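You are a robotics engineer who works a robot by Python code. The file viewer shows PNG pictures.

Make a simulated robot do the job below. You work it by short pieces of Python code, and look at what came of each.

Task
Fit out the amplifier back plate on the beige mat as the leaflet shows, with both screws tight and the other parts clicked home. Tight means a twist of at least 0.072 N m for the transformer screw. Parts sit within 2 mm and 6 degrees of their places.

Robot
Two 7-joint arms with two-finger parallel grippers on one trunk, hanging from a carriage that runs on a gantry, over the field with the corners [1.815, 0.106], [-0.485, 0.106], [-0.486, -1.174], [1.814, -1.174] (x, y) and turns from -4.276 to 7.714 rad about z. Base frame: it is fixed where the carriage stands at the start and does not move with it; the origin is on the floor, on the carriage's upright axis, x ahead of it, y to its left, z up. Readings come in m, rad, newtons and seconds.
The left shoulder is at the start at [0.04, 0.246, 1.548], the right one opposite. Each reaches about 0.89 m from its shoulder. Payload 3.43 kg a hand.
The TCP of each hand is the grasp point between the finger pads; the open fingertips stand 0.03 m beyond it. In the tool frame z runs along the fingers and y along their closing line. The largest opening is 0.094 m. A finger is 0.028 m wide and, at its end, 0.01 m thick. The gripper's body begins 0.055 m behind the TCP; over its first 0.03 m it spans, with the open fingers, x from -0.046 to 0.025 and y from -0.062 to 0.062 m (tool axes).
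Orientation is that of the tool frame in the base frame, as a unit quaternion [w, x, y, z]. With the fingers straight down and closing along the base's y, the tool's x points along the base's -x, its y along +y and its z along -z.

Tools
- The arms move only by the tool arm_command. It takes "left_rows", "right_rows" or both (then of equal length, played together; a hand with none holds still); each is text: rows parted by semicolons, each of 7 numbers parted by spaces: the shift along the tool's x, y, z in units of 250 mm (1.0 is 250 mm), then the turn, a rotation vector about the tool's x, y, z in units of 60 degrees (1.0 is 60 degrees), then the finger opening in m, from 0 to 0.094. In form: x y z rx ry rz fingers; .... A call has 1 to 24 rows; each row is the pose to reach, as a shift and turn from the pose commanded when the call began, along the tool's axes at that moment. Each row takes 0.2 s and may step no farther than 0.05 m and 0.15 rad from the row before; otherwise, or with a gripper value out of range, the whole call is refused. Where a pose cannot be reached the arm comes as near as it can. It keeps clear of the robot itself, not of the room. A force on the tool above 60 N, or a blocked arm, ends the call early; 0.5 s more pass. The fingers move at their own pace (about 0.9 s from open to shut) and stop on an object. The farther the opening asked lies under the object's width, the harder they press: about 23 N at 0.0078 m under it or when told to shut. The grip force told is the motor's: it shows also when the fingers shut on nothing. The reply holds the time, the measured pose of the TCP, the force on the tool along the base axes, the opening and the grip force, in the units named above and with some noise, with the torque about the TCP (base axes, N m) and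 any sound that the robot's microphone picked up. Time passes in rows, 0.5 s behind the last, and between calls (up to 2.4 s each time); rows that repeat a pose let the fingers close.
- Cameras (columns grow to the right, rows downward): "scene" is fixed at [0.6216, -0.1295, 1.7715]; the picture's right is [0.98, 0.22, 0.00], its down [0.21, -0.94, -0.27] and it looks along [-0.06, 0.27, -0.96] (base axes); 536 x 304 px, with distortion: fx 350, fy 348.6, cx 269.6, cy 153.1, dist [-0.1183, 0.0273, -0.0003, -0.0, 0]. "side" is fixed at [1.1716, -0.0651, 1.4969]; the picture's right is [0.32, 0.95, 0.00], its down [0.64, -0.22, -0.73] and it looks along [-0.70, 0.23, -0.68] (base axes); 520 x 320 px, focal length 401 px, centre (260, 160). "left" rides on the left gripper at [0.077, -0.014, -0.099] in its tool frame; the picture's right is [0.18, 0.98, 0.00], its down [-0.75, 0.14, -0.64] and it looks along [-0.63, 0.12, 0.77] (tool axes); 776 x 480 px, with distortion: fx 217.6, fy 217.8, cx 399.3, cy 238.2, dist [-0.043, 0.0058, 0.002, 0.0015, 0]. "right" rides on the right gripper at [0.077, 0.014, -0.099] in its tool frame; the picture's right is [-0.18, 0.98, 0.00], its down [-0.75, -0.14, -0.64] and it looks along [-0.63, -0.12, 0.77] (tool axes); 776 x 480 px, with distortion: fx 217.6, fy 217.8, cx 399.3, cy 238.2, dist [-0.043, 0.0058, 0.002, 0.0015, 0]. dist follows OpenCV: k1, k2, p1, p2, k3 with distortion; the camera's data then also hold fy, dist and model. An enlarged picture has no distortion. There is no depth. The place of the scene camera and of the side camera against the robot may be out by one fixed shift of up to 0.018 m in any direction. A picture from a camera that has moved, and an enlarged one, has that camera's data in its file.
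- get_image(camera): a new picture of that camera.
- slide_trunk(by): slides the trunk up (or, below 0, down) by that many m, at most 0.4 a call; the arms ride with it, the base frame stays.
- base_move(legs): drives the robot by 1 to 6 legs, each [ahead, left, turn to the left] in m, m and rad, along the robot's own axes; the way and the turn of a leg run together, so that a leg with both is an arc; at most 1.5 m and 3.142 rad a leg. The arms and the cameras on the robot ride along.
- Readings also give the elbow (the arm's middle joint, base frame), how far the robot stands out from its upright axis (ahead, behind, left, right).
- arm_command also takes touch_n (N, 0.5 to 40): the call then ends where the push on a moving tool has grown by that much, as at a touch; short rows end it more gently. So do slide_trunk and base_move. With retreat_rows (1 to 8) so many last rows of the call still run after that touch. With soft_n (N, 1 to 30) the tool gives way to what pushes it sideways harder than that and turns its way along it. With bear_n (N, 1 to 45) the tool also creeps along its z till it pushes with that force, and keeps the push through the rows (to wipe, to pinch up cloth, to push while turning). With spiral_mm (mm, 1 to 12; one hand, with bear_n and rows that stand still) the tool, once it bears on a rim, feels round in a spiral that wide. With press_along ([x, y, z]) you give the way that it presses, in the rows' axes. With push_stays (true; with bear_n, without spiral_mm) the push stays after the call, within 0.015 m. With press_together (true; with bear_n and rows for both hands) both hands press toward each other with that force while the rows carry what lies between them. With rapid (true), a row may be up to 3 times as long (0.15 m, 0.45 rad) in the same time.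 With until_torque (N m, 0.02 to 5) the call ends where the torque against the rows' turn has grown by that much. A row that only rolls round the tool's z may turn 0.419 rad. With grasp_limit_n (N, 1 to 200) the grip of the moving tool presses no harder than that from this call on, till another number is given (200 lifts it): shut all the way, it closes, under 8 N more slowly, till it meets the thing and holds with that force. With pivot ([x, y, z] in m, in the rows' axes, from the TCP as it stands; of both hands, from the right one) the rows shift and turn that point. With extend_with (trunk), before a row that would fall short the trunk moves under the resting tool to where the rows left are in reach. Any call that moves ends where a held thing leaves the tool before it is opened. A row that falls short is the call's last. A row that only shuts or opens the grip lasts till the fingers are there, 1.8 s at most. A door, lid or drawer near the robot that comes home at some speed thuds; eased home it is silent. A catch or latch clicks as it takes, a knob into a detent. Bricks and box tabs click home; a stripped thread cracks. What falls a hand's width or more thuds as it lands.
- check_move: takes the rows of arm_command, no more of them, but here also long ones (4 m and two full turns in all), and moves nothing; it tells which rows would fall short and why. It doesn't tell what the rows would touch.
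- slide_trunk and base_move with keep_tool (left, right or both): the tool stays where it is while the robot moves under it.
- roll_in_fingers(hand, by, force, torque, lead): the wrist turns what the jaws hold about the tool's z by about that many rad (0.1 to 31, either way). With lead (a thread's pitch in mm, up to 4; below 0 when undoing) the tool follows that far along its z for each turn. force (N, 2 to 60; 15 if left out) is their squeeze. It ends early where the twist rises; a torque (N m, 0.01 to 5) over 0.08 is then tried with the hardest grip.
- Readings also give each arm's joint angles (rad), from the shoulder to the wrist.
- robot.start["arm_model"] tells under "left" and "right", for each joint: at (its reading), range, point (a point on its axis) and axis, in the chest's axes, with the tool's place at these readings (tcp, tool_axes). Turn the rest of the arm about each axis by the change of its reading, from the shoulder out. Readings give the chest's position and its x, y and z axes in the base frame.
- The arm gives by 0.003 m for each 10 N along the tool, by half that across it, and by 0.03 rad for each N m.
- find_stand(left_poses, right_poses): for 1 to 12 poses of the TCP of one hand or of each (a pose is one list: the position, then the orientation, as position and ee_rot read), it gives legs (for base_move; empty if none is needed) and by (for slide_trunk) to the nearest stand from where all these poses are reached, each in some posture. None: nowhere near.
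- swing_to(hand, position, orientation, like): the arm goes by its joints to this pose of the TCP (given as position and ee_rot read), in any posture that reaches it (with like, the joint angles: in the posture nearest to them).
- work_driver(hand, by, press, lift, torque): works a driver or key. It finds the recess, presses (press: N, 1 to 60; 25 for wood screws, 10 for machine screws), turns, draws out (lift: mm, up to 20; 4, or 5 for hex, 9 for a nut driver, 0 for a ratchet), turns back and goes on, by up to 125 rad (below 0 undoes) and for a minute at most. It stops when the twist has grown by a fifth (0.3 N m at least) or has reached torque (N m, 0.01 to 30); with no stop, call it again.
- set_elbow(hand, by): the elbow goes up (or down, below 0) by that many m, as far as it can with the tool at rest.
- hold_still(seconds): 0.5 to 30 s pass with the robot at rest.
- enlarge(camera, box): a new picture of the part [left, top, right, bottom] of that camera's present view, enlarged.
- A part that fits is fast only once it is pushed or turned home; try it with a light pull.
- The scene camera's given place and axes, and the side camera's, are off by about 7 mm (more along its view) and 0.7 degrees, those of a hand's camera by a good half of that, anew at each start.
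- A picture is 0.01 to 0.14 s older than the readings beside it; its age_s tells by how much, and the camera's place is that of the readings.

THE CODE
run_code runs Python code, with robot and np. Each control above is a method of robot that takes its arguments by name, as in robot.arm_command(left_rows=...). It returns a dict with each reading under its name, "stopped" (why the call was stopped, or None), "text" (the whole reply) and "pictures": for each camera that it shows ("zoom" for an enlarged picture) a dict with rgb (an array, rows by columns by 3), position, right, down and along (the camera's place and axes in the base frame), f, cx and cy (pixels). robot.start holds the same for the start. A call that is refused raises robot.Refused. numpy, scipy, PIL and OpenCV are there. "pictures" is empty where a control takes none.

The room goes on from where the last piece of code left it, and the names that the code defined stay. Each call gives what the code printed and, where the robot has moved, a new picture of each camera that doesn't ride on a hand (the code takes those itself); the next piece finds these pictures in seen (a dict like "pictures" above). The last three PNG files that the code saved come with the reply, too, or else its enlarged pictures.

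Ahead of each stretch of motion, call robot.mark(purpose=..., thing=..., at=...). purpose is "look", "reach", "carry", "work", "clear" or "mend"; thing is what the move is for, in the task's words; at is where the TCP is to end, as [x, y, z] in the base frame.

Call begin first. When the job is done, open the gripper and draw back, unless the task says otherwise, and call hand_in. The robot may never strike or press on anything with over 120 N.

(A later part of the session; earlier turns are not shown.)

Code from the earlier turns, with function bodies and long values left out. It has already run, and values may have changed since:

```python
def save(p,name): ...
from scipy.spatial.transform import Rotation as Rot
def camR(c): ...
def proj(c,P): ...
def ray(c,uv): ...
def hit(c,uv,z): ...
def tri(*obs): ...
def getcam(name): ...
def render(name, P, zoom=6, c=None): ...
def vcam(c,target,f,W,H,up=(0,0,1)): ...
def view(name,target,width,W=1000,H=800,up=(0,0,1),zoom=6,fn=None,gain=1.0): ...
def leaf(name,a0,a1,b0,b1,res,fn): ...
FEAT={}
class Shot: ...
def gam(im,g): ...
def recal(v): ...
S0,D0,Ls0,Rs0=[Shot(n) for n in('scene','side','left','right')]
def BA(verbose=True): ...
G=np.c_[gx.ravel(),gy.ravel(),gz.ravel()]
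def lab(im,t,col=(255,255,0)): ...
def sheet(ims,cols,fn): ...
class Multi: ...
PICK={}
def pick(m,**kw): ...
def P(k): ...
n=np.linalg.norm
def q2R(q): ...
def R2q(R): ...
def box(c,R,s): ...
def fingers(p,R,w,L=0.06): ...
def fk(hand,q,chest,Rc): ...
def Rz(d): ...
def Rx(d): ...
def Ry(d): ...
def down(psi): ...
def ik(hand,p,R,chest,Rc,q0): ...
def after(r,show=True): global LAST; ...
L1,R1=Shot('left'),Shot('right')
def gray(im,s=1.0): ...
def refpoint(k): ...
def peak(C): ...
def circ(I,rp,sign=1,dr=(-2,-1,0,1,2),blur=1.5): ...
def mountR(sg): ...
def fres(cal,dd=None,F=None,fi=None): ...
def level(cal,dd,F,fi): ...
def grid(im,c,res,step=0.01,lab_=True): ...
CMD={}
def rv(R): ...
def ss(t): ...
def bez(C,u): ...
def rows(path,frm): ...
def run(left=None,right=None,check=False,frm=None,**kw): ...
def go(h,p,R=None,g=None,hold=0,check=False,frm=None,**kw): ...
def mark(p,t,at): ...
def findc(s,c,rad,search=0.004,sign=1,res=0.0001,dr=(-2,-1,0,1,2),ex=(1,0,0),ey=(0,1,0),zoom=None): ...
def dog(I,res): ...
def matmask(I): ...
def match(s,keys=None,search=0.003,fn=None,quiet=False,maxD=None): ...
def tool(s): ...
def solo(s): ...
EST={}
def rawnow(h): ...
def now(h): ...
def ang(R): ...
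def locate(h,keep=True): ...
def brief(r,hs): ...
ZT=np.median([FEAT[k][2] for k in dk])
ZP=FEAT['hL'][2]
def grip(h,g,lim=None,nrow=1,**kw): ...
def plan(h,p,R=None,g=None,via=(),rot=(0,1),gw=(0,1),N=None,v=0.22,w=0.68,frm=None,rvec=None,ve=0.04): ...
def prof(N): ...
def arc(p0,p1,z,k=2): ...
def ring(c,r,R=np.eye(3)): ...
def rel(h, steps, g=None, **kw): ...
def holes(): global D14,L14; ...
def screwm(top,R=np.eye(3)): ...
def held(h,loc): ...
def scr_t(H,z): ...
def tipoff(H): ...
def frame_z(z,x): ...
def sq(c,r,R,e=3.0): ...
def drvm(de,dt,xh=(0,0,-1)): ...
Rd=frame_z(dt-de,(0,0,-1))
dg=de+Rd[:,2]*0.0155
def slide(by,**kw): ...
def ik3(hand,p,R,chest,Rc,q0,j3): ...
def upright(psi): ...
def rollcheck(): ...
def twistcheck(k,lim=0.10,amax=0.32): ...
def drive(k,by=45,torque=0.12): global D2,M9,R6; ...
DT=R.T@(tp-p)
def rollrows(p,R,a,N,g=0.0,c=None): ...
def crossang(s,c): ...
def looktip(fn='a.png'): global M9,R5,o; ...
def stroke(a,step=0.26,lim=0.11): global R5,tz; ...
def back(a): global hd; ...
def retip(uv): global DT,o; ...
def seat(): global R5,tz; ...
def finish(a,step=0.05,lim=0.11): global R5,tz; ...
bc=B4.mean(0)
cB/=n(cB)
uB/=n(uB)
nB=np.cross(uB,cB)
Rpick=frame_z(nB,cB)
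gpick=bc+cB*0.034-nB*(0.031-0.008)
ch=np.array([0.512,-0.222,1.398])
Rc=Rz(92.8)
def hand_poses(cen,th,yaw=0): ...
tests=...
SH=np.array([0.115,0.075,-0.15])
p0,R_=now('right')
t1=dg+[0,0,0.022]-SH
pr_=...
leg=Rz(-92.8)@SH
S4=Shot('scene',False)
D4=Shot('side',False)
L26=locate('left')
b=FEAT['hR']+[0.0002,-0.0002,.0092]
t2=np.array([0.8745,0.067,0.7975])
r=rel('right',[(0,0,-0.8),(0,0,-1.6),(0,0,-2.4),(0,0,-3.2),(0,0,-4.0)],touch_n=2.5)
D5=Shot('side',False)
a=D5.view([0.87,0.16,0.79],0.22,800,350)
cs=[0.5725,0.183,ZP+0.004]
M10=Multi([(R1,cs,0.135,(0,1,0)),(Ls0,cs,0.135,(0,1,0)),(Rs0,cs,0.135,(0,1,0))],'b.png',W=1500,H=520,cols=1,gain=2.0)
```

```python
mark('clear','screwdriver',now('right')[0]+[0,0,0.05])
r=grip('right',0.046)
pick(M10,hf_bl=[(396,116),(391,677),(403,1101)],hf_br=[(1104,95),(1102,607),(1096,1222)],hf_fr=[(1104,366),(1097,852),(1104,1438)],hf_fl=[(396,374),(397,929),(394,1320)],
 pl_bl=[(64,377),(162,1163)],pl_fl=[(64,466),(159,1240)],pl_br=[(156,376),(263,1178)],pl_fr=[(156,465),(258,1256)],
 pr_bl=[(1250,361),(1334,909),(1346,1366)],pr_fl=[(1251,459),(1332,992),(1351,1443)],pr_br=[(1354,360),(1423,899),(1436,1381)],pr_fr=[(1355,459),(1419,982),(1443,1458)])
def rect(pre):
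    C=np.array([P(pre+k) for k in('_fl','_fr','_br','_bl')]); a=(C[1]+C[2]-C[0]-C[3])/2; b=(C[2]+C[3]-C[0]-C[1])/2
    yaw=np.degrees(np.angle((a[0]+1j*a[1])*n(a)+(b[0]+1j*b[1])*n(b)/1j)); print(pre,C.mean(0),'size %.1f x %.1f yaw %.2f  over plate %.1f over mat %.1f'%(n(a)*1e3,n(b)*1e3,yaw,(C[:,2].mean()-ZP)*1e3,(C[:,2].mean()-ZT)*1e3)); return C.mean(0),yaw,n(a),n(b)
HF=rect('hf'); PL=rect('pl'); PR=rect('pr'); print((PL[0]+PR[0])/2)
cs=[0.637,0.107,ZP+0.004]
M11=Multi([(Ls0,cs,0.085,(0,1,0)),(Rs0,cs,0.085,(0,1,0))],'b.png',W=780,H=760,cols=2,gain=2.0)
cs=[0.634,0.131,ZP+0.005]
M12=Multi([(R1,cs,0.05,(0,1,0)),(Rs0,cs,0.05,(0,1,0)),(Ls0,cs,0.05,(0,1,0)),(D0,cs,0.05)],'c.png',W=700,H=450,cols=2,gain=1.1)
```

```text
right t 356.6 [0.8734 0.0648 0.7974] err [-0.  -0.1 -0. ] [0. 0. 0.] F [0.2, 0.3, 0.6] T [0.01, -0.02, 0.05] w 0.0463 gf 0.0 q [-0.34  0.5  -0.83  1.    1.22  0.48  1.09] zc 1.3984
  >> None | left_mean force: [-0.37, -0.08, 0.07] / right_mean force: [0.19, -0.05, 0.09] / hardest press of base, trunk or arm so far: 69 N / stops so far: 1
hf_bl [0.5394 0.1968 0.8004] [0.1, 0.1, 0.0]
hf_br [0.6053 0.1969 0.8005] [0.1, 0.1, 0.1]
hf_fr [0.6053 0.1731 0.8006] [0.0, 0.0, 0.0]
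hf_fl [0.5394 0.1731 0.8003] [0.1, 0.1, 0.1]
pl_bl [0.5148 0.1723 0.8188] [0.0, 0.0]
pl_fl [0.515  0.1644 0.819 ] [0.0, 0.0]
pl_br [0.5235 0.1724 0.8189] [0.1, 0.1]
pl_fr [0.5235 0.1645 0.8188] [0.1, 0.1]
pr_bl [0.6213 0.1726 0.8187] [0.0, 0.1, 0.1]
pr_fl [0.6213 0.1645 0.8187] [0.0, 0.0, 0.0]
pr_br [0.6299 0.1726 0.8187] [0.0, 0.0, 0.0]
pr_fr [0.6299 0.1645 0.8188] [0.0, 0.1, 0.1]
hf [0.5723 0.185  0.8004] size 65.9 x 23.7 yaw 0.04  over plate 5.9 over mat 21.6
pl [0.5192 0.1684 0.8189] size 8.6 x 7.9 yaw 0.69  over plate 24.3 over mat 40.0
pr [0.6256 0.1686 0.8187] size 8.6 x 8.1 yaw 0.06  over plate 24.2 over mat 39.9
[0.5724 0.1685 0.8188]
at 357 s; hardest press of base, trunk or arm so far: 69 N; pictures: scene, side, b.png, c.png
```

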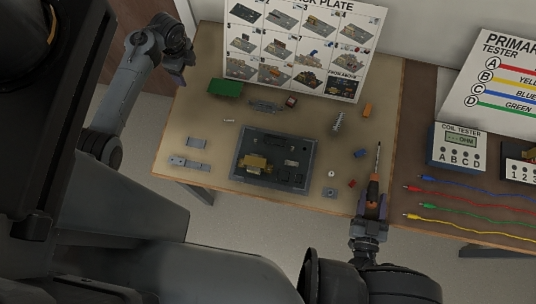

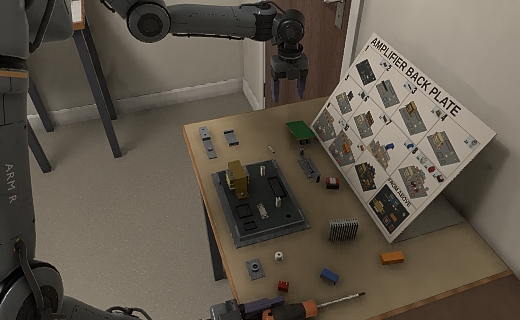

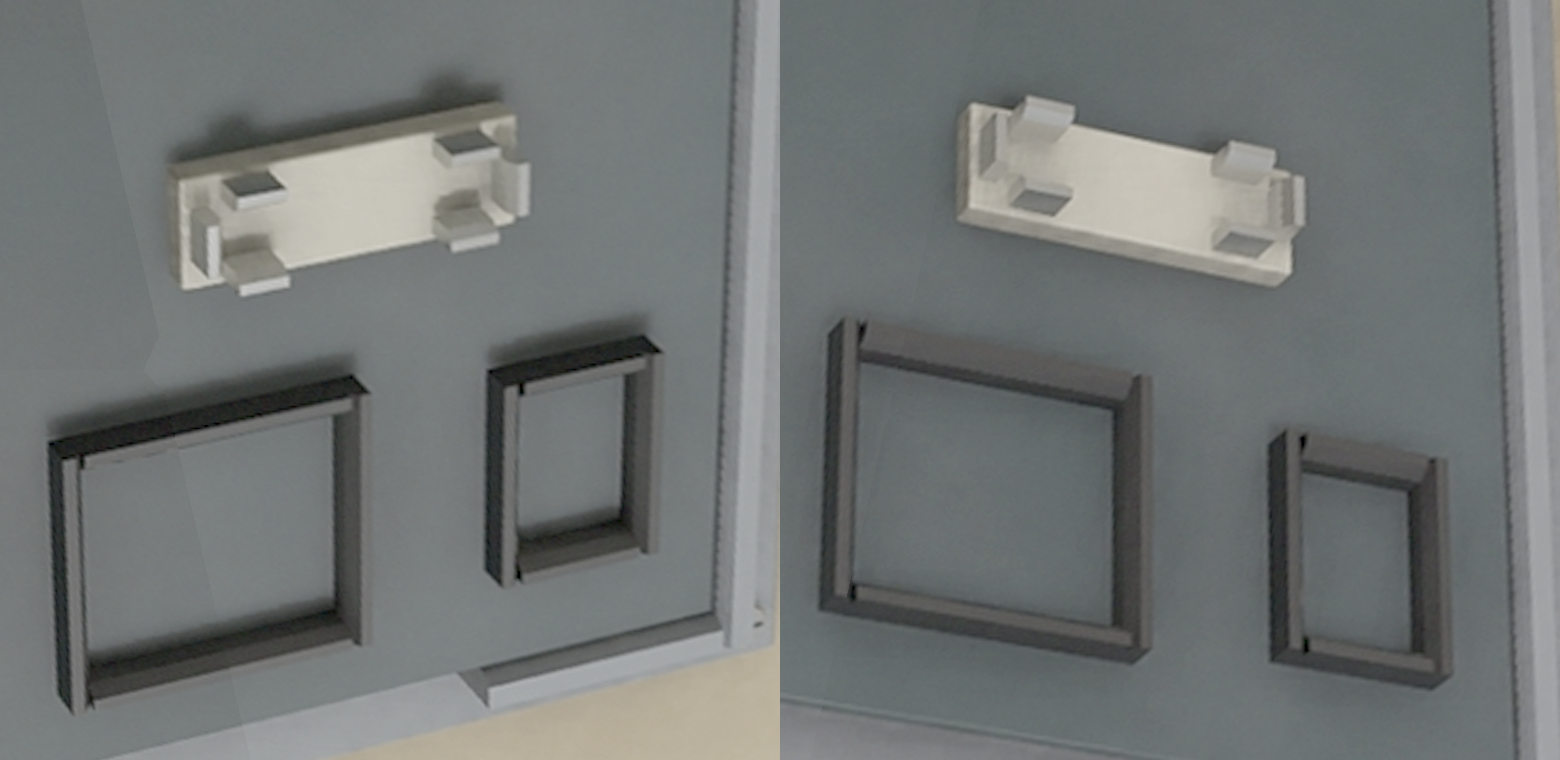

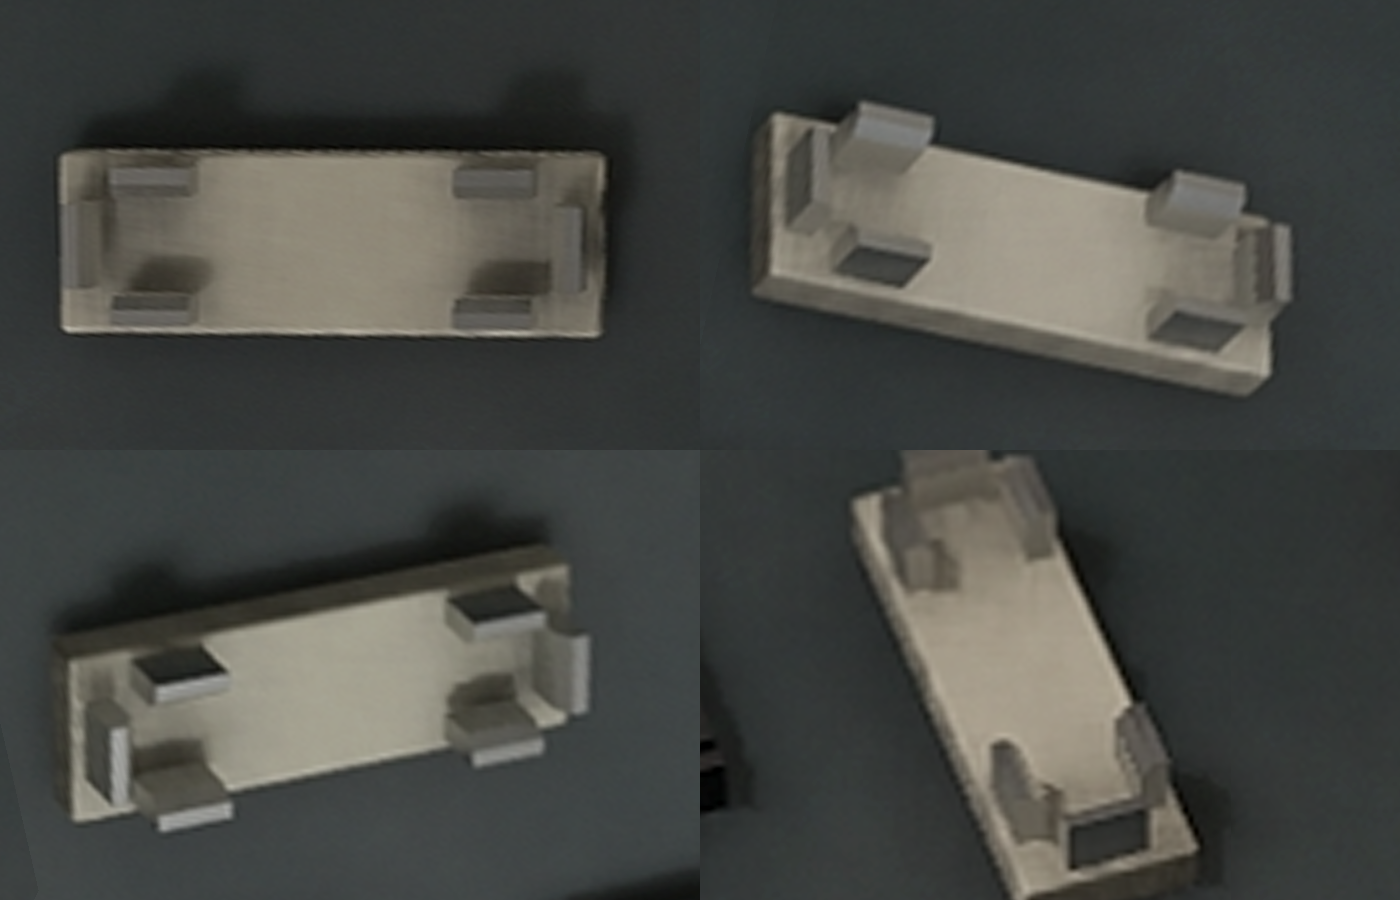

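```python
import io,contextlib
def qpick(m,**kw):
    for k,uvs in kw.items(): PICK[k]=(m,uvs)
    print('max pick err',max(max(m.tri(*u)[1]) for u in kw.values()))
qpick(M11,tf_bl=[(63,461),(843,318)],tf_br=[(371,392),(1152,378)],tf_fr=[(372,641),(1152,648)],tf_fl=[(75,714),(835,595)],
 sf_bl=[(503,387),(1287,429)],sf_br=[(663,351),(1448,460)],sf_fr=[(659,551),(1452,674)],sf_fl=[(501,586),(1288,649)])
qpick(M12,fb_bl=[(59,152),(773,112),(69,659)],fb_br=[(605,155),(567,564)],fb_fr=[(601,335),(1271,371)],fb_fl=[(61,331),(769,270),(75,823)],
 fc_fl=[(111,324),(857,244),(160,832)],fc_fr=[(533,326),(1245,321),(544,751)],fc_bl=[(110,168),(861,101),(157,686)],fc_br=[(533,170),(1245,181),(543,609)],fc_in=[(189,324),(931,256),(232,815)],fs_l=[(63,288),(810,201),(112,805)],fs_r=[(584,292),(1291,300),(589,709)])
TF=rect('tf'); SF=rect('sf'); FB=rect('fb'); FCL=rect('fc'); print([np.round((P(k)-np.r_[FB[0][:2],ZP])*1e3,1) for k in('fc_fl','fc_in','fs_l','fs_r')])
for a,b in(('fl','hs4'),('fr','hs3'),('br','hs2'),('bl','hs1')): PICK['hs_'+a]=PICK[b]
HS=rect('hs')
def brief(r,hs):
    known=('time','left_','right_','trunk travel','robot x','stands out','chest ','left joints allow','right joints allow','hardest press of base, trunk or arm so far: 69','stops so far: 1')
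    for h in hs:
        p,R=rawnow(h); e='' if h not in CMD else 'err %s %s'%(np.round((p-CMD[h][0])*1e3,1),np.round(rv(R@CMD[h][1].T)*1e3,0))
        print(h,'t',r['time'],p,e,'F',r[h+'_wrist_force'],r.get(h+'_mean force',''),'T',r[h+'_wrist_torque'],'w',r[h+'_grip_width'],'gf',r[h+'_grip_force'],'q',np.round(r[h+'_joint angles'],2),'zc',r['chest position'][2])
        if h in CMD and not r['stopped'] and n(p-CMD[h][0])<0.003 and n(rv(R@CMD[h][1].T))<0.02: EST[h]=CMD[h]
        else: EST[h]=(p,R)
    ex=[l for l in r['text'].split('\n') if not l.startswith(known)]
    if ex or r['stopped']: print('  >>',' / '.join(ex) or r['stopped'])
hsc=HS[0]; hpsi=HS[1]+180; hs_hi=hsc+[0,0,0.031+0.010]; p0,R_=now('right')
pa=plan('right',p0+[-0.002,-0.004,0.04],R_,v=0.12,N=4)[:3]
pr_=plan('right',hs_hi,down(hpsi),0.078,via=[p0+[0,-0.003,0.07],p0+[0,-0.003,0.11],p0+[-0.03,0.06,0.12],hs_hi+[0,0,0.04]],rot=(0.09,0.93),gw=(0.3,1))
pl_=plan('left',np.array([0.345,0.315,0.88]),Rot.from_rotvec(0.5*rv(frame_z(nB,-cB)@down(-5).T)).as_matrix()@down(-5),0.060,N=len(pr_))
print(np.array([p for p,_,_ in pr_])[:6]); run(pl_,pr_,check=True)
```

```text
max pick err 0.2
max pick err 0.2
tf [0.6166 0.0905 0.7993] size 35.8 x 31.6 yaw 0.23  over plate 4.8 over mat 20.4
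sf [0.6606 0.0906 0.7993] size 19.8 x 25.7 yaw 0.12  over plate 4.7 over mat 20.4
fb [0.6324 0.1296 0.7985] size 39.1 x 12.7 yaw 0.01  over plate 4.0 over mat 19.7
fc [0.6324 0.1297 0.8037] size 30.1 x 11.2 yaw 0.33  over plate 9.2 over mat 24.8
[array([-15. ,  -5.7,   9.1]), array([-9.4, -5.5,  9.2]), array([-18.5,  -3. ,   8.9]), array([18.7, -2.9,  9.1])]
hs [0.7391 0.2703 0.8305] size 17.7 x 59.7 yaw -12.56  over plate 36.0 over mat 51.6
[[0.8735 0.0646 0.803 ]
 [0.8734 0.0642 0.8196]
 [0.8726 0.0649 0.8408]
 [0.8704 0.0685 0.8592]
 [0.8655 0.0768 0.8755]
 [0.8581 0.0894 0.8874]]
20 rows: every row is in reach
at 357 s; hardest press of base, trunk or arm so far: 69 N; pictures: scene, side
```

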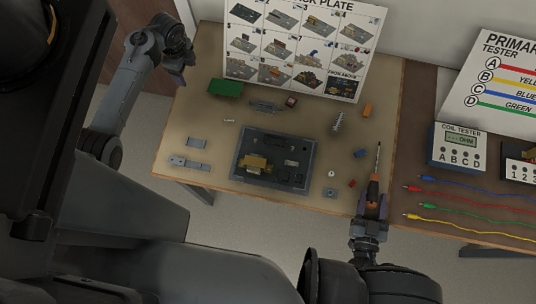

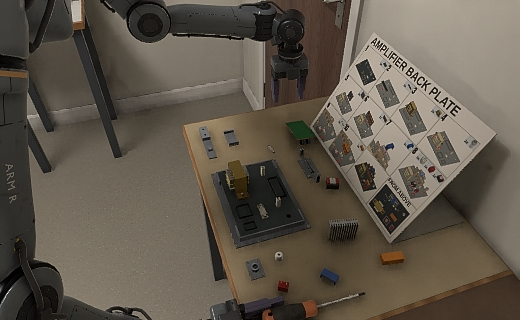

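```python
hs_g=hsc+[0,0,0.031-0.019]
mark('reach','heat sink',hs_g)
r=run(pl_,pr_)
R7=locate('right'); D7=Shot('side',False)
def hsm(top,R): return box(np.array(top)-np.asarray(R)@[0,0,.0258],R,[.0597,.0177,.0516])
M7=Multi([(R7,hsc-[0,0,.02],0.11),(D7,hsc-[0,0,.02],0.11)],'b.png',cols=2,W=550,H=450,draw=[hsm(hsc,Rz(HS[1]+90))])
```

```text
left t 360.9 [0.3445 0.3168 0.8795] err [-0.5  1.8 -0.5] [1. 3. 5.] F [0.3, -0.4, 0.2]  T [-0.01, 0.02, -0.03] w 0.0598 gf 0.2 q [ 0.4  -0.11  0.01  1.16 -0.49 -1.57 -1.17] zc 1.3986
right t 360.9 [0.7401 0.2714 0.8718] err [1.  1.1 0.3] [-0. -1. -1.] F [-0.8, 0.1, 0.1]  T [-0.06, 0.02, 0.01] w 0.0782 gf 0.1 q [ 0.83  0.62 -1.17  1.28 -1.3  -0.53  0.73] zc 1.3986
 loc right 18 j_fr hG g_br g_fl lf6 lf11 d0 d2 d23 d26 d27 d28 d31 d42 d44 d46 d54 d55 max 0.19 d [-3.2  2.   0.6  0.   1.6  0.6] sd [0.04 0.05 0.05]
 true [0.7398 0.272  0.8721] psi 167.39 tilt [0.22 0.03] vs est [0.7 1.7 0.6] [ 0.6 -3.8 -0.8]
at 361 s; hardest press of base, trunk or arm so far: 69 N; pictures: scene, side, b.png
```

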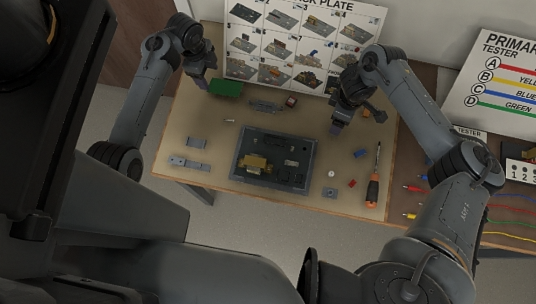

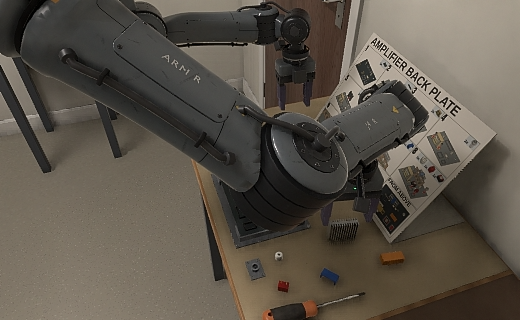

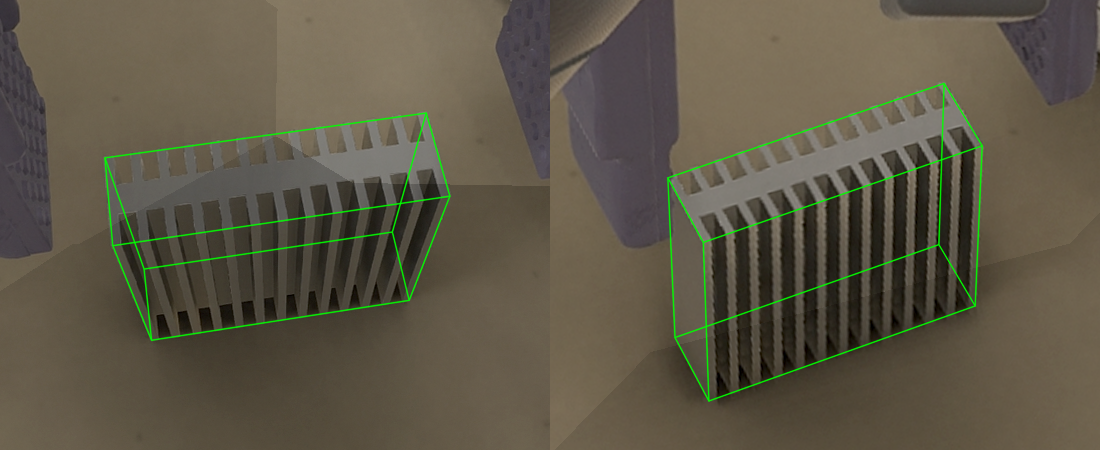

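```python
def soft(h,p,R,k=0.6):
    # aim for p, R, but trust only a share k of the last measured offset from the commanded pose
    pe,Re=now(h); pc,Rc_=CMD.get(h,(pe,Re))
    if n(pe-pc)>0.004: return (pe,Re)
    return (pc+k*(pe-pc),Rot.from_rotvec(k*rv(Re@Rc_.T)).as_matrix()@Rc_)
def gok(h,p,R,g=None,k=0.6,**kw): return go(h,p,R,g,frm=soft(h,p,R,k),**kw)
HOLD={}
def take(h,c,Ro,center=True):
    p,R=now(h); l=R.T@(np.array(c)-p); Rl=R.T@Ro; print('  in tool',np.round(l*1e3,2))
    if center:
        l[1]=0; i=np.argmax(abs(Rl[1])); Rl=Rot.align_vectors([[0,np.sign(Rl[1,i]),0]],[Rl[:,i]])[0].as_matrix()@Rl
    HOLD[h]=(l,Rl)
def obj(h): p,R=now(h); l,Rl=HOLD[h]; return p+R@l,R@Rl
def hand_for(h,c,Ro): l,Rl=HOLD[h]; R=Ro@Rl.T; return np.array(c)-R@l,R
def off(h,c,Ro,dz=0.0):
    p,R=obj(h); e=(p-R@[0,0,dz]-(np.array(c)-[0,0,dz]))*1e3; print('  part off',np.round(e,2),'rot',np.round(np.degrees(rv(R@Ro.T)),2)); return e
r=gok('right',hs_g,down(hpsi),via=[hs_g+[0,0,0.02]],v=0.05); assert abs(r['right_wrist_force'][2])<4
r=grip('right',0.0,200); assert 0.055<r['right_grip_width']<0.063
R8=locate('right'); take('right',hsc,Rz(HS[1]+90))
HSG=np.r_[HF[0][:2],ZP+0.0516]; RG=Rz(0.07)
t1,Rt=hand_for('right',HSG+[0,0,0.010],RG); p0=now('right')[0]
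mark('carry','heat sink',hand_for('right',HSG,RG)[0])
r=gok('right',t1,Rt,via=arc(p0,t1,0.915,3),rot=(0.1,0.8),v=0.18,ve=0.025,hold=1)
R9=locate('right'); e=off('right',HSG,RG,0.0516)
def frm_(F,h=None): return box(F[0],RG,[F[2],F[3],0])[:1]
M7=Multi([(R9,HSG-[0,0,.03],0.085)],'b.png',cols=1,W=800,H=550,gain=1.7,draw=[hsm(*obj('right')),frm_(HF)])
```

```text
right t 362.2 [0.7396 0.2693 0.842 ] err [ 0.4 -1.  -0.5] [-2. -3. -1.] F [0.5, 0.7, -0.8]  T [0.0, 0.02, 0.02] w 0.0782 gf 0.0 q [ 0.8   0.59 -1.19  1.2  -1.22 -0.53  0.66] zc 1.3986
right t 363.5 [0.7382 0.2704 0.8427] err [-0.9  0.1  0.2] [-1. -3.  6.] F [-0.5, 0.1, -0.4] [-0.16, -0.09, 0.04] T [0.02, -0.04, 0.0] w 0.0593 gf 22.4 q [ 0.8   0.59 -1.19  1.2  -1.22 -0.53  0.65] zc 1.3986
 loc right 16 j_fr hG g_bl g_fl lf6 d0 d2 d23 d27 d28 d31 d42 d44 d46 d54 d55 max 0.16 d [-0.9  1.5 -0.1 -0.   0.6  0.1] sd [0.04 0.05 0.06]
 true [0.739  0.2706 0.8432] psi 167.76 tilt [0.25 0.01] vs est [-0.1  0.3  0.7] [ 0.1 -4.3  5.7]
  in tool [ 0.16  0.29 12.72]
right t 367.5 [0.5699 0.1866 0.8679] err [-2.4  1.4 -0.9] [-3.  3.  3.] F [-0.1, -0.2, -1.2]  T [-0.03, -0.03, -0.01] w 0.0593 gf 22.9 q [ 1.01  0.36 -1.63  1.47 -1.24 -0.48  2.65] zc 1.3984
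 loc right 14 hG s_br s_fr g_bl g_br g_fl g_fr d27 d31 d38 d44 d46 d47 d99 max 0.18 d [-1.4  1.4 -0.   0.2  0.3 -0.6] sd [0.08 0.07 0.07]
 true [0.5701 0.1862 0.8684] psi 90.18 tilt [-0.11 -0.47] vs est [-2.2  1.  -0.5] [-4.   1.9  1.8]
  part off [-2.35  0.75  9.55] rot [-0.23  0.11  0.11]
at 367 s; hardest press of base, trunk or arm so far: 69 N; pictures: scene, side, b.png
```

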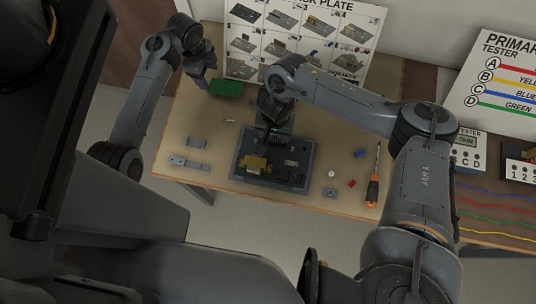

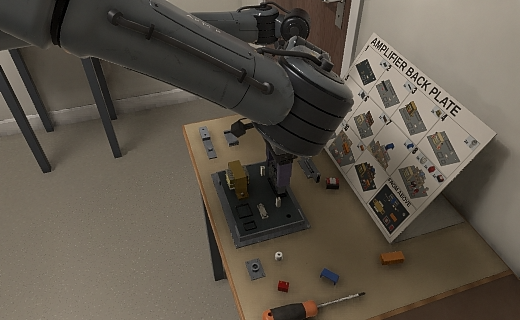

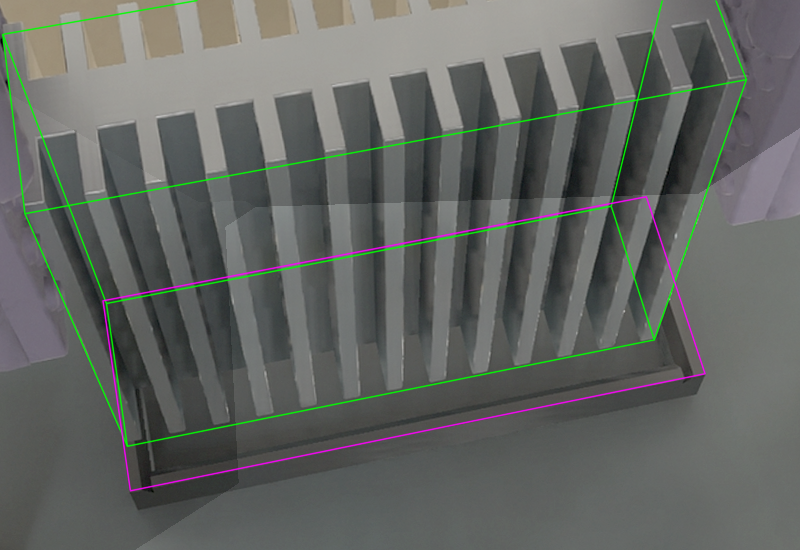

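```python
HOLD['right'][0][0]-=0.0003
def approach(h,c,Ro,z,dz,k=0.75,tol=0.7,maxit=2):
    for it in range(maxit):
        t,Rt=hand_for(h,np.array(c)+[0,0,z-0.0006*it],Ro); f=soft(h,t,Rt,k if it==0 else 0.8)
        r=go(h,t,Rt,frm=f,via=[np.r_[t[:2],(t[2]+f[0][2])/2]],v=0.012,hold=0)
        s=locate(h,False); e=off(h,c,Ro,dz)
        if n(e[:2])<tol: break
    return s,e
def push(h,e,extra,rate=2.2,hold=2,kxy=0.6,**kw):
    dz=e[2]+extra; N=max(2,int(np.ceil(dz/rate))+1); st_=[(-kxy*e[0]*min(1,4*f),-kxy*e[1]*min(1,4*f),-dz*f) for f in prof(N)]
    return rel(h,st_+[st_[-1]]*hold,**kw)
s,e=approach('right',HSG,RG,0.0072,0.0516,tol=1.0)
if n(e[:2])<1.0:
    mark('work','heat sink',hand_for('right',HSG,RG)[0])
    r=push('right',e,1.0); s=locate('right',False); e=off('right',HSG,RG,0.0516)
D7=Shot('side',False)
M7=Multi([(s,HSG-[0,0,.03],0.085),(D7,HSG-[0,0,.03],0.085)],'b.png',cols=2,W=600,H=500,gain=1.7,draw=[hsm(HSG,RG)])
```

```text
right t 368.1 [0.5729 0.1851 0.8657] err [ 0.6  0.2 -0.3] [-3.  2.  2.] F [0.5, 0.9, -1.0]  T [0.03, 0.02, 0.0] w 0.0593 gf 23.2 q [ 1.01  0.37 -1.63  1.47 -1.23 -0.48  2.64] zc 1.3984
 loc right 14 hG s_br s_fr g_bl g_br g_fl g_fr d27 d31 d38 d44 d46 d47 d99 max 0.13 d [-1.6  0.1  0.2  0.7  0.1 -1.6] sd [0.08 0.07 0.06]
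 true [0.5726 0.1845 0.866 ] psi 90.18 tilt [-0.09 -0.5 ] vs est [ 0.3 -0.4 -0.1] [-4.6  1.6  1.9]
  part off [ 0.2  -0.68  7.1 ] rot [-0.26  0.09  0.11]
right t 369.6 [0.5725 0.1847 0.859 ] err [-0.1 -0.2  1.2] [ 4.  2. -1.] F [-2.0, 1.6, 2.5] [-1.71, 0.52, 2.79] T [0.03, -0.05, 0.02] w 0.0593 gf 23.2 q [ 1.    0.37 -1.63  1.45 -1.22 -0.49  2.63] zc 1.3985
  >> heard: snap
 loc right 14 hG s_br s_fr g_bl g_br g_fl g_fr d27 d31 d38 d44 d46 d47 d99 max 0.42 d [-0.4  2.6  2.7  0.3  0.2 -0. ] sd [0.07 0.06 0.06]
 true [0.5725 0.1847 0.8591] psi 90.11 tilt [-0.02 -0.35] vs est [ 0.  -0.2  1.2] [ 2.7 -1.3 -1.3]
  part off [ 0.17 -0.28  0.2 ] rot [-0.11  0.02  0.04]
at 370 s; hardest press of base, trunk or arm so far: 69 N; pictures: scene, side, b.png
```

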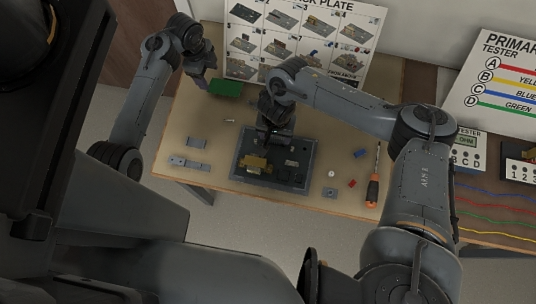

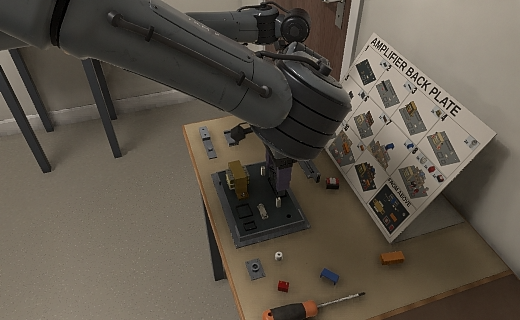

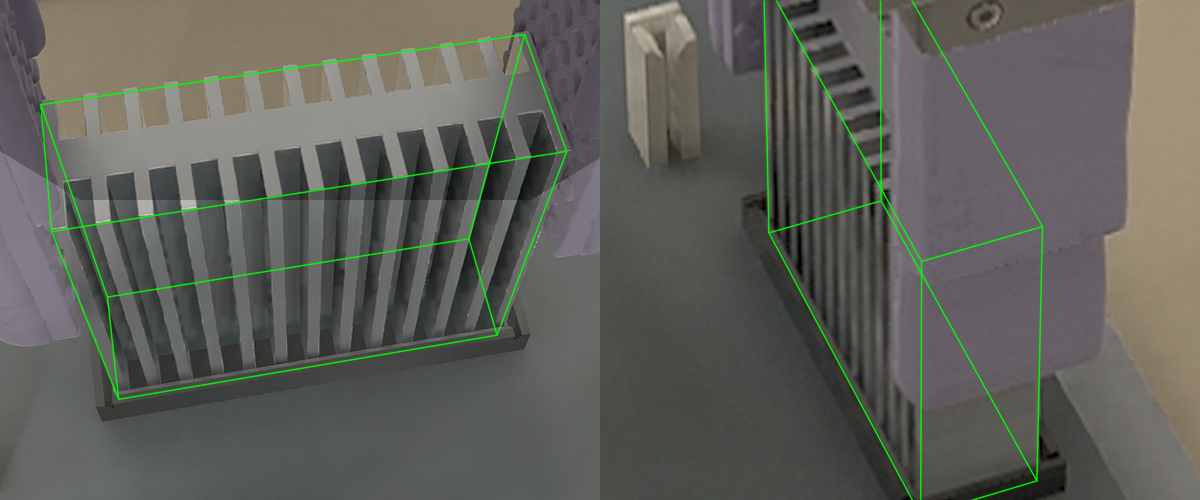

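```python
def pull(h,c,Ro,dz,amount=0.9):
    fz=(LAST.get(h+'_mean force') or LAST[h+'_wrist_force'])[2]; pre=max(0,(now(h)[0][2]-CMD[h][0][2])*1e3); pre=0.5*(pre+max(0,fz)*0.33) if fz<8 else pre; u=pre+amount
    N=max(2,int(np.ceil(u/2.0))); r=rel(h,[(0,0,u*(i+1)/N) for i in range(N)]+[(0,0,u)]*2)
    s=locate(h,False); return r,s,off(h,c,Ro,dz)
r,s,e=pull('right',HSG,RG,0.0516,1.1)
save(s.view(HSG-[0,0,.03],0.085,400,300),'b.png')
```

```text
right t 370.5 [0.5725 0.1847 0.859 ] err [-0.1  0.  -2.2] [ 1.  4. -0.] F [-2.8, 0.8, -2.9] [-2.46, 1.67, -2.26] T [0.06, -0.03, -0.03] w 0.0593 gf 23.5 q [ 1.    0.37 -1.63  1.45 -1.22 -0.49  2.63] zc 1.3984
 loc right 14 hG s_br s_fr g_bl g_br g_fl g_fr d27 d31 d38 d44 d46 d47 d99 max 0.40 d [-0.4  2.5  2.5  0.3  0.2 -0. ] sd [0.07 0.06 0.06]
 true [0.5725 0.1847 0.8591] psi 90.10 tilt [-0.03 -0.35] vs est [ 0.   0.  -2.2] [-0.1  0.2 -0.2]
  part off [ 0.18 -0.28  0.21] rot [-0.11  0.03  0.03]
at 371 s; hardest press of base, trunk or arm so far: 69 N; pictures: scene, side, b.png
```

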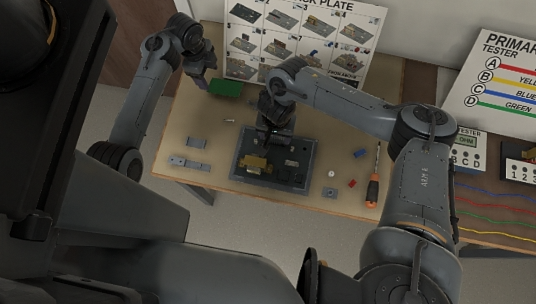

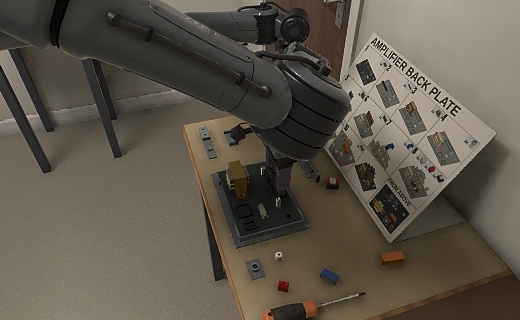

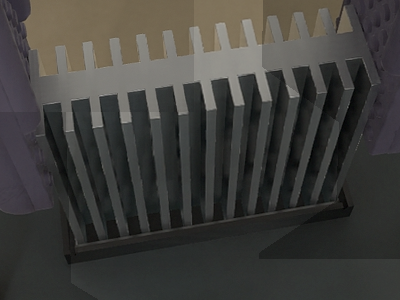

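```python
mark('clear','heat sink',now('right')[0]+[0,0,0.04])
r=grip('right',0.070)
Rpick=frame_z(nB,-cB); gpick=bc+cB*0.035-nB*(0.031-0.008)
HC=np.array([0.485,0.245,0.90]); nH=np.array([.7071,0,-.7071]); cH=np.array([0,-1.,0]); uH=np.cross(cH,nH)
RrH=frame_z(-uH,-cH); prH=HC+uH*(0.0256+0.031+0.035)
p0,R_=now('right'); d=rv(RrH@R_.T); print(d)
if d[2]<0: d=d/n(d)*(n(d)-2*np.pi)
pr_=plan('right',prH,RrH,0.016,via=[p0+[0,0,0.05],p0+[0,0,0.08]],rot=(0.25,1),gw=(0.3,1),rvec=d,w=0.73)
pl_=plan('left',gpick-nB*0.018,Rpick,0.061,via=[gpick-nB*0.05],N=12)
run(pl_,pr_,check=True)
```

```text
right t 371.6 [0.5729 0.1847 0.86  ] err [ 0.4 -0.   1. ] [2. 2. 1.] F [0.4, 0.1, 0.5] [-0.95, 0.31, -0.8] T [-0.04, 0.02, 0.0] w 0.0701 gf 0.0 q [ 1.    0.37 -1.63  1.46 -1.22 -0.49  2.63] zc 1.3985
[-1.2027 -0.0098 -2.9014]
25 rows: right hand would fall short: row 24 (row 24: joint 5, 7 at its end (1 is at the shoulder); short by 0.003 m and 2.705 rad; another posture of the arm reaches the last pose; with extend_with the robot looks for a place from which the rows are in reach)
at 372 s; hardest press of base, trunk or arm so far: 69 N; pictures: scene, side
```

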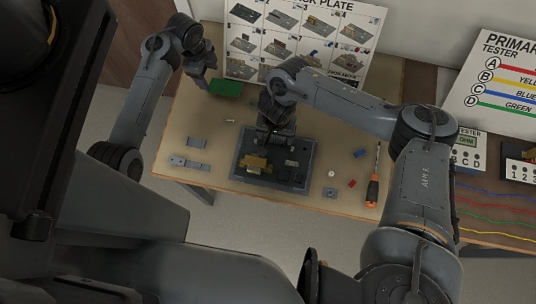

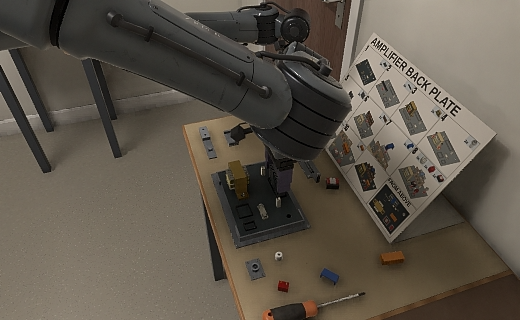

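```python
def rows(path,frm):
    p0,R0=frm; out=[]; last=np.zeros(3)
    for p,R,g in path:
        w=rv(R0.T@R)
        if n(w)>1e-6 and n(w-last)>n(w/n(w)*(n(w)-2*np.pi)-last): w=w/n(w)*(n(w)-2*np.pi)
        last=w; out.append(' '.join('%.5f'%x for x in np.r_[R0.T@(p-p0)/0.25,w/(np.pi/3),g]))
    return '; '.join(out)
def ok(left=None,right=None):
    f=io.StringIO()
    with contextlib.redirect_stdout(f): run(left,right,check=True)
    t=f.getvalue()
    if 'every row' not in t: print(t)
    return 'every row' in t
def bdm(c,R): return box(np.array(c)+np.asarray(R)@[0,0,.0008],R,[.1076,.0512,.0016])[:2]
RB=np.c_[cB,-uB,nB]; print(np.linalg.det(RB))
if ok(pl_,pr_):
    mark('reach','circuit board',gpick)
    r=run(pl_,pr_)
    L27=locate('left'); D7=Shot('side',False); S7=Shot('scene',False)
    M7=Multi([(L27,bc,0.12),(S7,bc,0.14),(D7,bc,0.12)],'b.png',cols=3,W=500,H=500,draw=[bdm(bc,RB)[1:]])
```

```text
1.0000000000000002
left t 377.4 [0.4142 0.3184 0.8444] err [ 1.1 -0.3 -0. ] [ 2. -4.  3.] F [-0.4, -0.3, 0.4]  T [0.0, 0.03, 0.01] w 0.0598 gf 0.0 q [ 0.45 -0.17 -0.02  0.95 -0.45 -1.4  -1.16] zc 1.3982
right t 377.4 [0.5509 0.245  0.9659] err [1.2 0.  1.1] [ 3.  4. -4.] F [0.2, 0.1, -0.3]  T [0.04, 0.01, 0.02] w 0.0165 gf 0.1 q [ 1.44  0.64 -2.18  1.66 -0.2   0.24 -0.5 ] zc 1.3982
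 loc left 9 j_bl j_fl s_bl s_br s_fl s_fr lf0 lf3 d99 max 0.16 d [-0.2 -1.3 -1.8  1.1 -0.1 -0.5] sd [0.1  0.09 0.09]
 true [0.4136 0.319  0.8447] psi -4.57 tilt [12.44 -0.53] vs est [0.6 0.3 0.2] [ 3.  -3.6  2.8]
at 377 s; hardest press of base, trunk or arm so far: 69 N; pictures: scene, side, b.png
```

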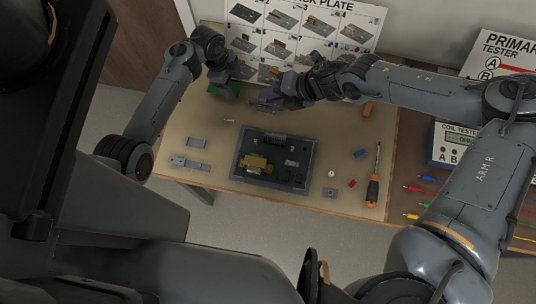

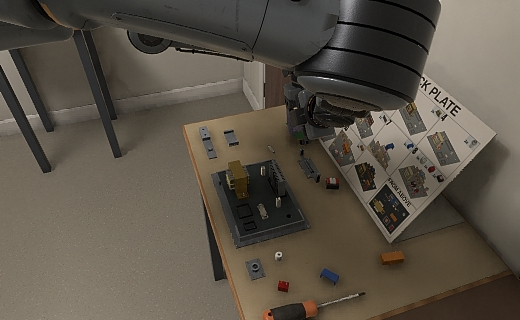

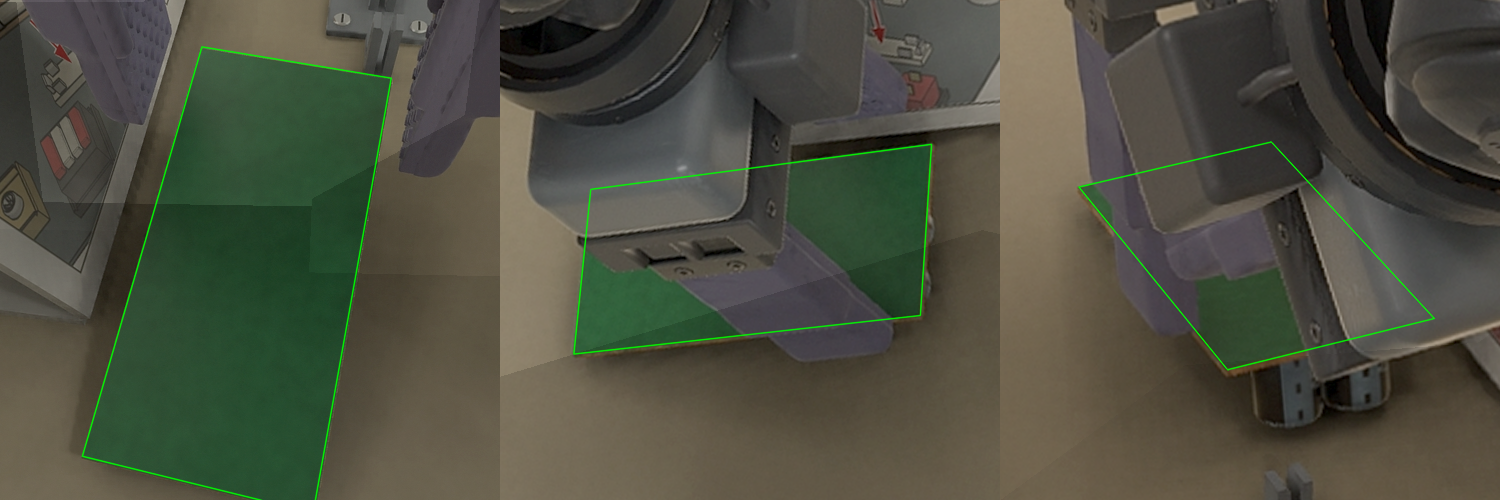

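```python
r=gok('left',gpick,Rpick,v=0.035); assert n(r['left_wrist_force'])<4
r=grip('left',0.0,16); assert 0.047<r['left_grip_width']<0.054
L28=locate('left'); take('left',bc,RB)
RBH=np.c_[cH,-uH,nH]; t1,Rt=hand_for('left',HC,RBH); p0=now('left')[0]
pa=plan('left',t1,Rt,via=[p0+[0,-0.004,0.05],t1+[-0.035,0.02,0.0]],rot=(0.18,1),v=0.15)
l,Rl=HOLD['left']; print(np.array([np.r_[p+R@(l+Rl@[-.054,-.026,0]),p+R@(l+Rl@[-.054,.026,0])] for p,R,_ in pa]))
if ok(pa):
    mark('carry','circuit board',t1); r=run(left=pa+[pa[-1]])
    L29=locate('left'); R10=locate('right'); c,R=obj('left'); print(c,R)
    M7=Multi([(L29,c,0.13,uH),(R10,c,0.13,nH)],'b.png',cols=2,W=700,H=700,gain=1.5,draw=[bdm(c,R)[1:]])
```

```text
left t 378.7 [0.416  0.3182 0.8257] err [-0.9 -0.3 -1.2] [-2.  7.  2.] F [0.2, 0.3, -0.3]  T [0.03, 0.03, 0.0] w 0.0598 gf 0.1 q [ 0.48 -0.16 -0.06  0.87 -0.42 -1.33 -1.16] zc 1.3982
left t 380.2 [0.4178 0.3174 0.8261] err [ 0.9 -1.1 -0.8] [1. 0. 2.] F [-0.6, -0.6, 0.4] [-0.29, 0.05, 0.3] T [0.01, 0.06, 0.02] w 0.0513 gf 13.9 q [ 0.48 -0.16 -0.05  0.87 -0.42 -1.33 -1.16] zc 1.3982
 loc left 7 j_bl j_fl s_bl s_br s_fr lf0 d99 max 0.16 d [ 0.9 -0.4  0.   2.  -0.5 -1.2] sd [0.1  0.09 0.08]
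 true [0.4162 0.3186 0.8265] psi -4.53 tilt [12.26 -0.58] vs est [-0.7  0.1 -0.4] [ 2.1 -0.4  3.3]
  in tool [34.22  0.01 22.77]
[[0.3372 0.3503 0.7911 0.3332 0.2985 0.7908]
 [0.3383 0.3445 0.807  0.3343 0.2927 0.8066]
 [0.3447 0.3449 0.819  0.3363 0.2936 0.816 ]
 [0.3536 0.3481 0.8275 0.3396 0.2985 0.8209]
 [0.364  0.3499 0.8362 0.3448 0.3026 0.8258]
 [0.3757 0.35   0.8451 0.3519 0.306  0.831 ]
 [0.3887 0.3486 0.8543 0.3608 0.3085 0.8366]
 [0.4028 0.3457 0.8638 0.3713 0.3101 0.8425]
 [0.4178 0.3411 0.8735 0.3835 0.3107 0.8488]
 [0.4336 0.3349 0.8833 0.3973 0.3102 0.8554]
 [0.4502 0.3272 0.893  0.4126 0.3085 0.8624]
 [0.4676 0.3181 0.9025 0.4295 0.3058 0.8694]
 [0.4859 0.3082 0.9114 0.4481 0.3023 0.8761]
 [0.4988 0.3013 0.9167 0.4617 0.2998 0.8803]
 [0.5034 0.299  0.9184 0.4666 0.299  0.8816]]
left t 385.1 [0.4689 0.2098 0.916 ] err [ 0.  -1.  -0.2] [-4.  2. -0.] F [-0.6, -0.4, -0.6]  T [-0.03, -0.02, 0.01] w 0.0513 gf 14.2 q [ 0.52  0.44 -0.83  1.43 -1.12 -0.18 -1.24] zc 1.3988
 loc left 9 j_bl s_bl s_fl b_l b_r lf6 d47 d51 d99 max 0.11 d [-1.4 -0.6 -2.7  1.1 -0.7  0.4] sd [0.1  0.15 0.08]
 true [0.4691 0.2107 0.9158] psi -90.01 tilt [40.48 -0.05] vs est [ 0.2 -0.1 -0.3] [-0.9  0.8 -0.1]
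 loc right 12 j_bl j_br j_fr hG s_bl s_br s_fl s_fr g_bl g_fl g_fr d99 max 0.37 d [ 1.5 -0.6  0.1 -0.2 -0.6  0. ] sd [0.15 0.14 0.12]
 true [0.5507 0.2461 0.9655] psi -90.29 tilt [-40.67   0.27] vs est [0.9 1.1 0.7] [ 1.5  3.9 -5. ]
[0.4852 0.2449 0.8996] [[-0.0001 -0.7077  0.7065]
 [-1.     -0.0006 -0.0007]
 [ 0.0009 -0.7065 -0.7077]]
at 385 s; hardest press of base, trunk or arm so far: 69 N; pictures: scene, side, b.png
```

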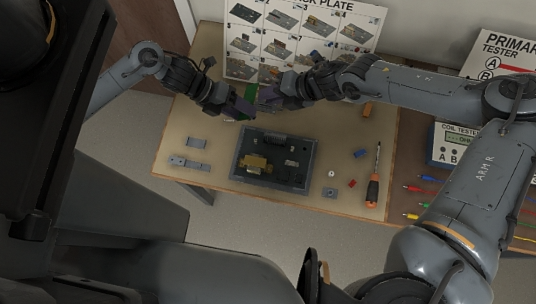

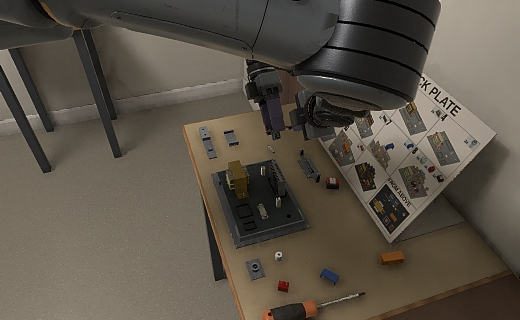

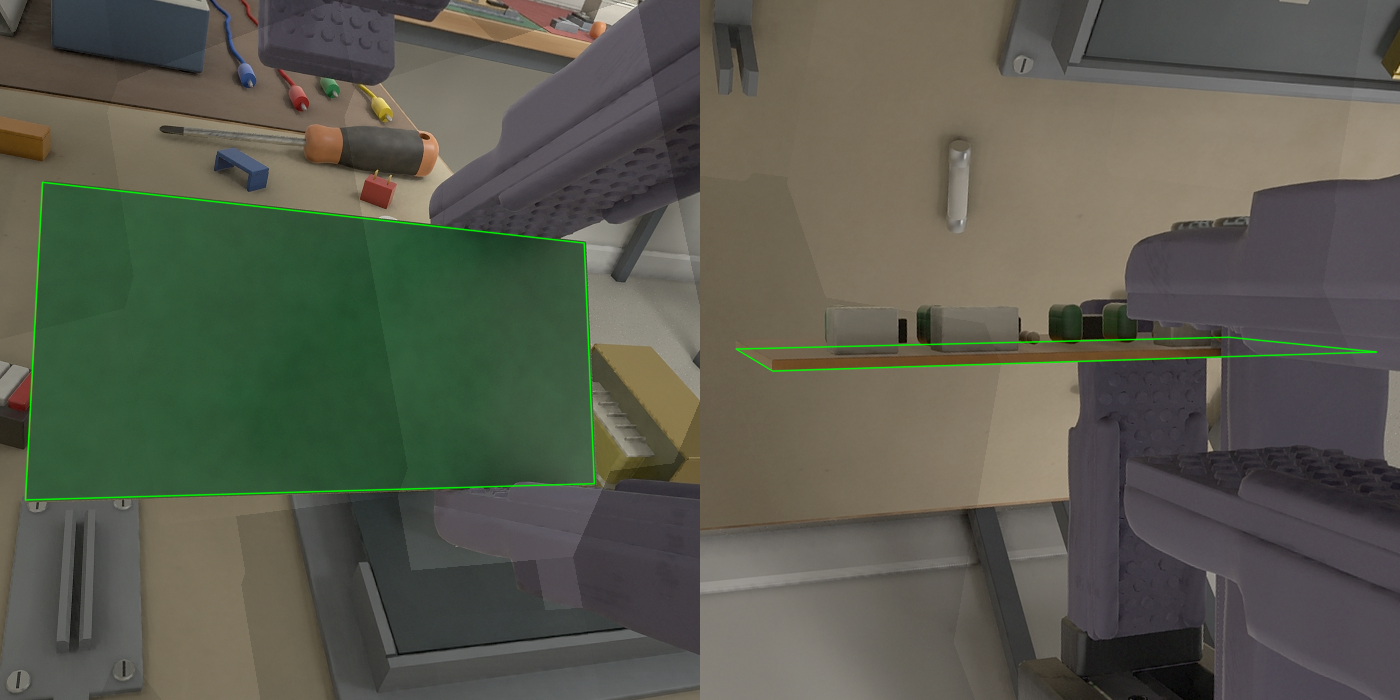

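```python
c,R=obj('left'); c_,u_,n_=R[:,0],-R[:,1],R[:,2]
Rr=frame_z(-u_,-c_); tr=c+u_*(0.0256-0.0055+0.0308)+n_*0.0008
mark('reach','circuit board',tr)
r=gok('right',tr,Rr,via=[tr+u_*0.02],v=0.05,ve=0.015,hold=1)
R11=locate('right'); L29=locate('left',False); c,R=obj('left'); p,Rr_=now('right'); edge=c-R[:,1]*0.0256+R[:,2]*0.0008
print('edge in right tool',np.round(Rr_.T@(edge-p)*1e3,2),np.round(np.degrees(rv(Rr_@Rr.T)),2))
M7=Multi([(L29,edge,0.06,uH),(R11,edge,0.06,nH)],'b.png',cols=2,W=600,H=450,gain=1.5,draw=[bdm(c,R)[1:],fingers(p,Rr_,0.0165,0.02)])
```

```text
right t 386.6 [0.5229 0.244  0.9341] err [ 1.2 -0.9 -0.9] [4. 2. 5.] F [-0.6, 0.5, 0.8]  T [-0.01, 0.01, -0.04] w 0.0165 gf 0.1 q [ 1.35  0.55 -2.17  1.56 -0.18  0.22 -0.51] zc 1.3988
 loc right 10 j_bl hG s_bl s_br s_fl s_fr g_bl g_fl b_r d99 max 0.34 d [ 1.1  2.1 -0.9  0.1 -0.9 -0.6] sd [0.11 0.11 0.14]
 true [0.5238 0.2447 0.9341] psi -89.76 tilt [-40.67  -0.11] vs est [ 2.  -0.3 -0.9] [2.4 3.  4.3]
 loc left 9 j_bl s_bl s_fl b_l b_r lf6 d47 d51 d99 max 0.13 d [-1.7 -0.6 -2.7  1.  -0.4  0.3] sd [0.1  0.15 0.08]
 true [0.4689 0.2108 0.9159] psi -89.93 tilt [40.46 -0.  ] vs est [-0.1  0.   0.1] [-0.3  0.6  1.5]
edge in right tool [ 0.4  -2.15 26.21] [0.14 0.17 0.24]
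at 387 s; hardest press of base, trunk or arm so far: 69 N; pictures: scene, side, b.png
```

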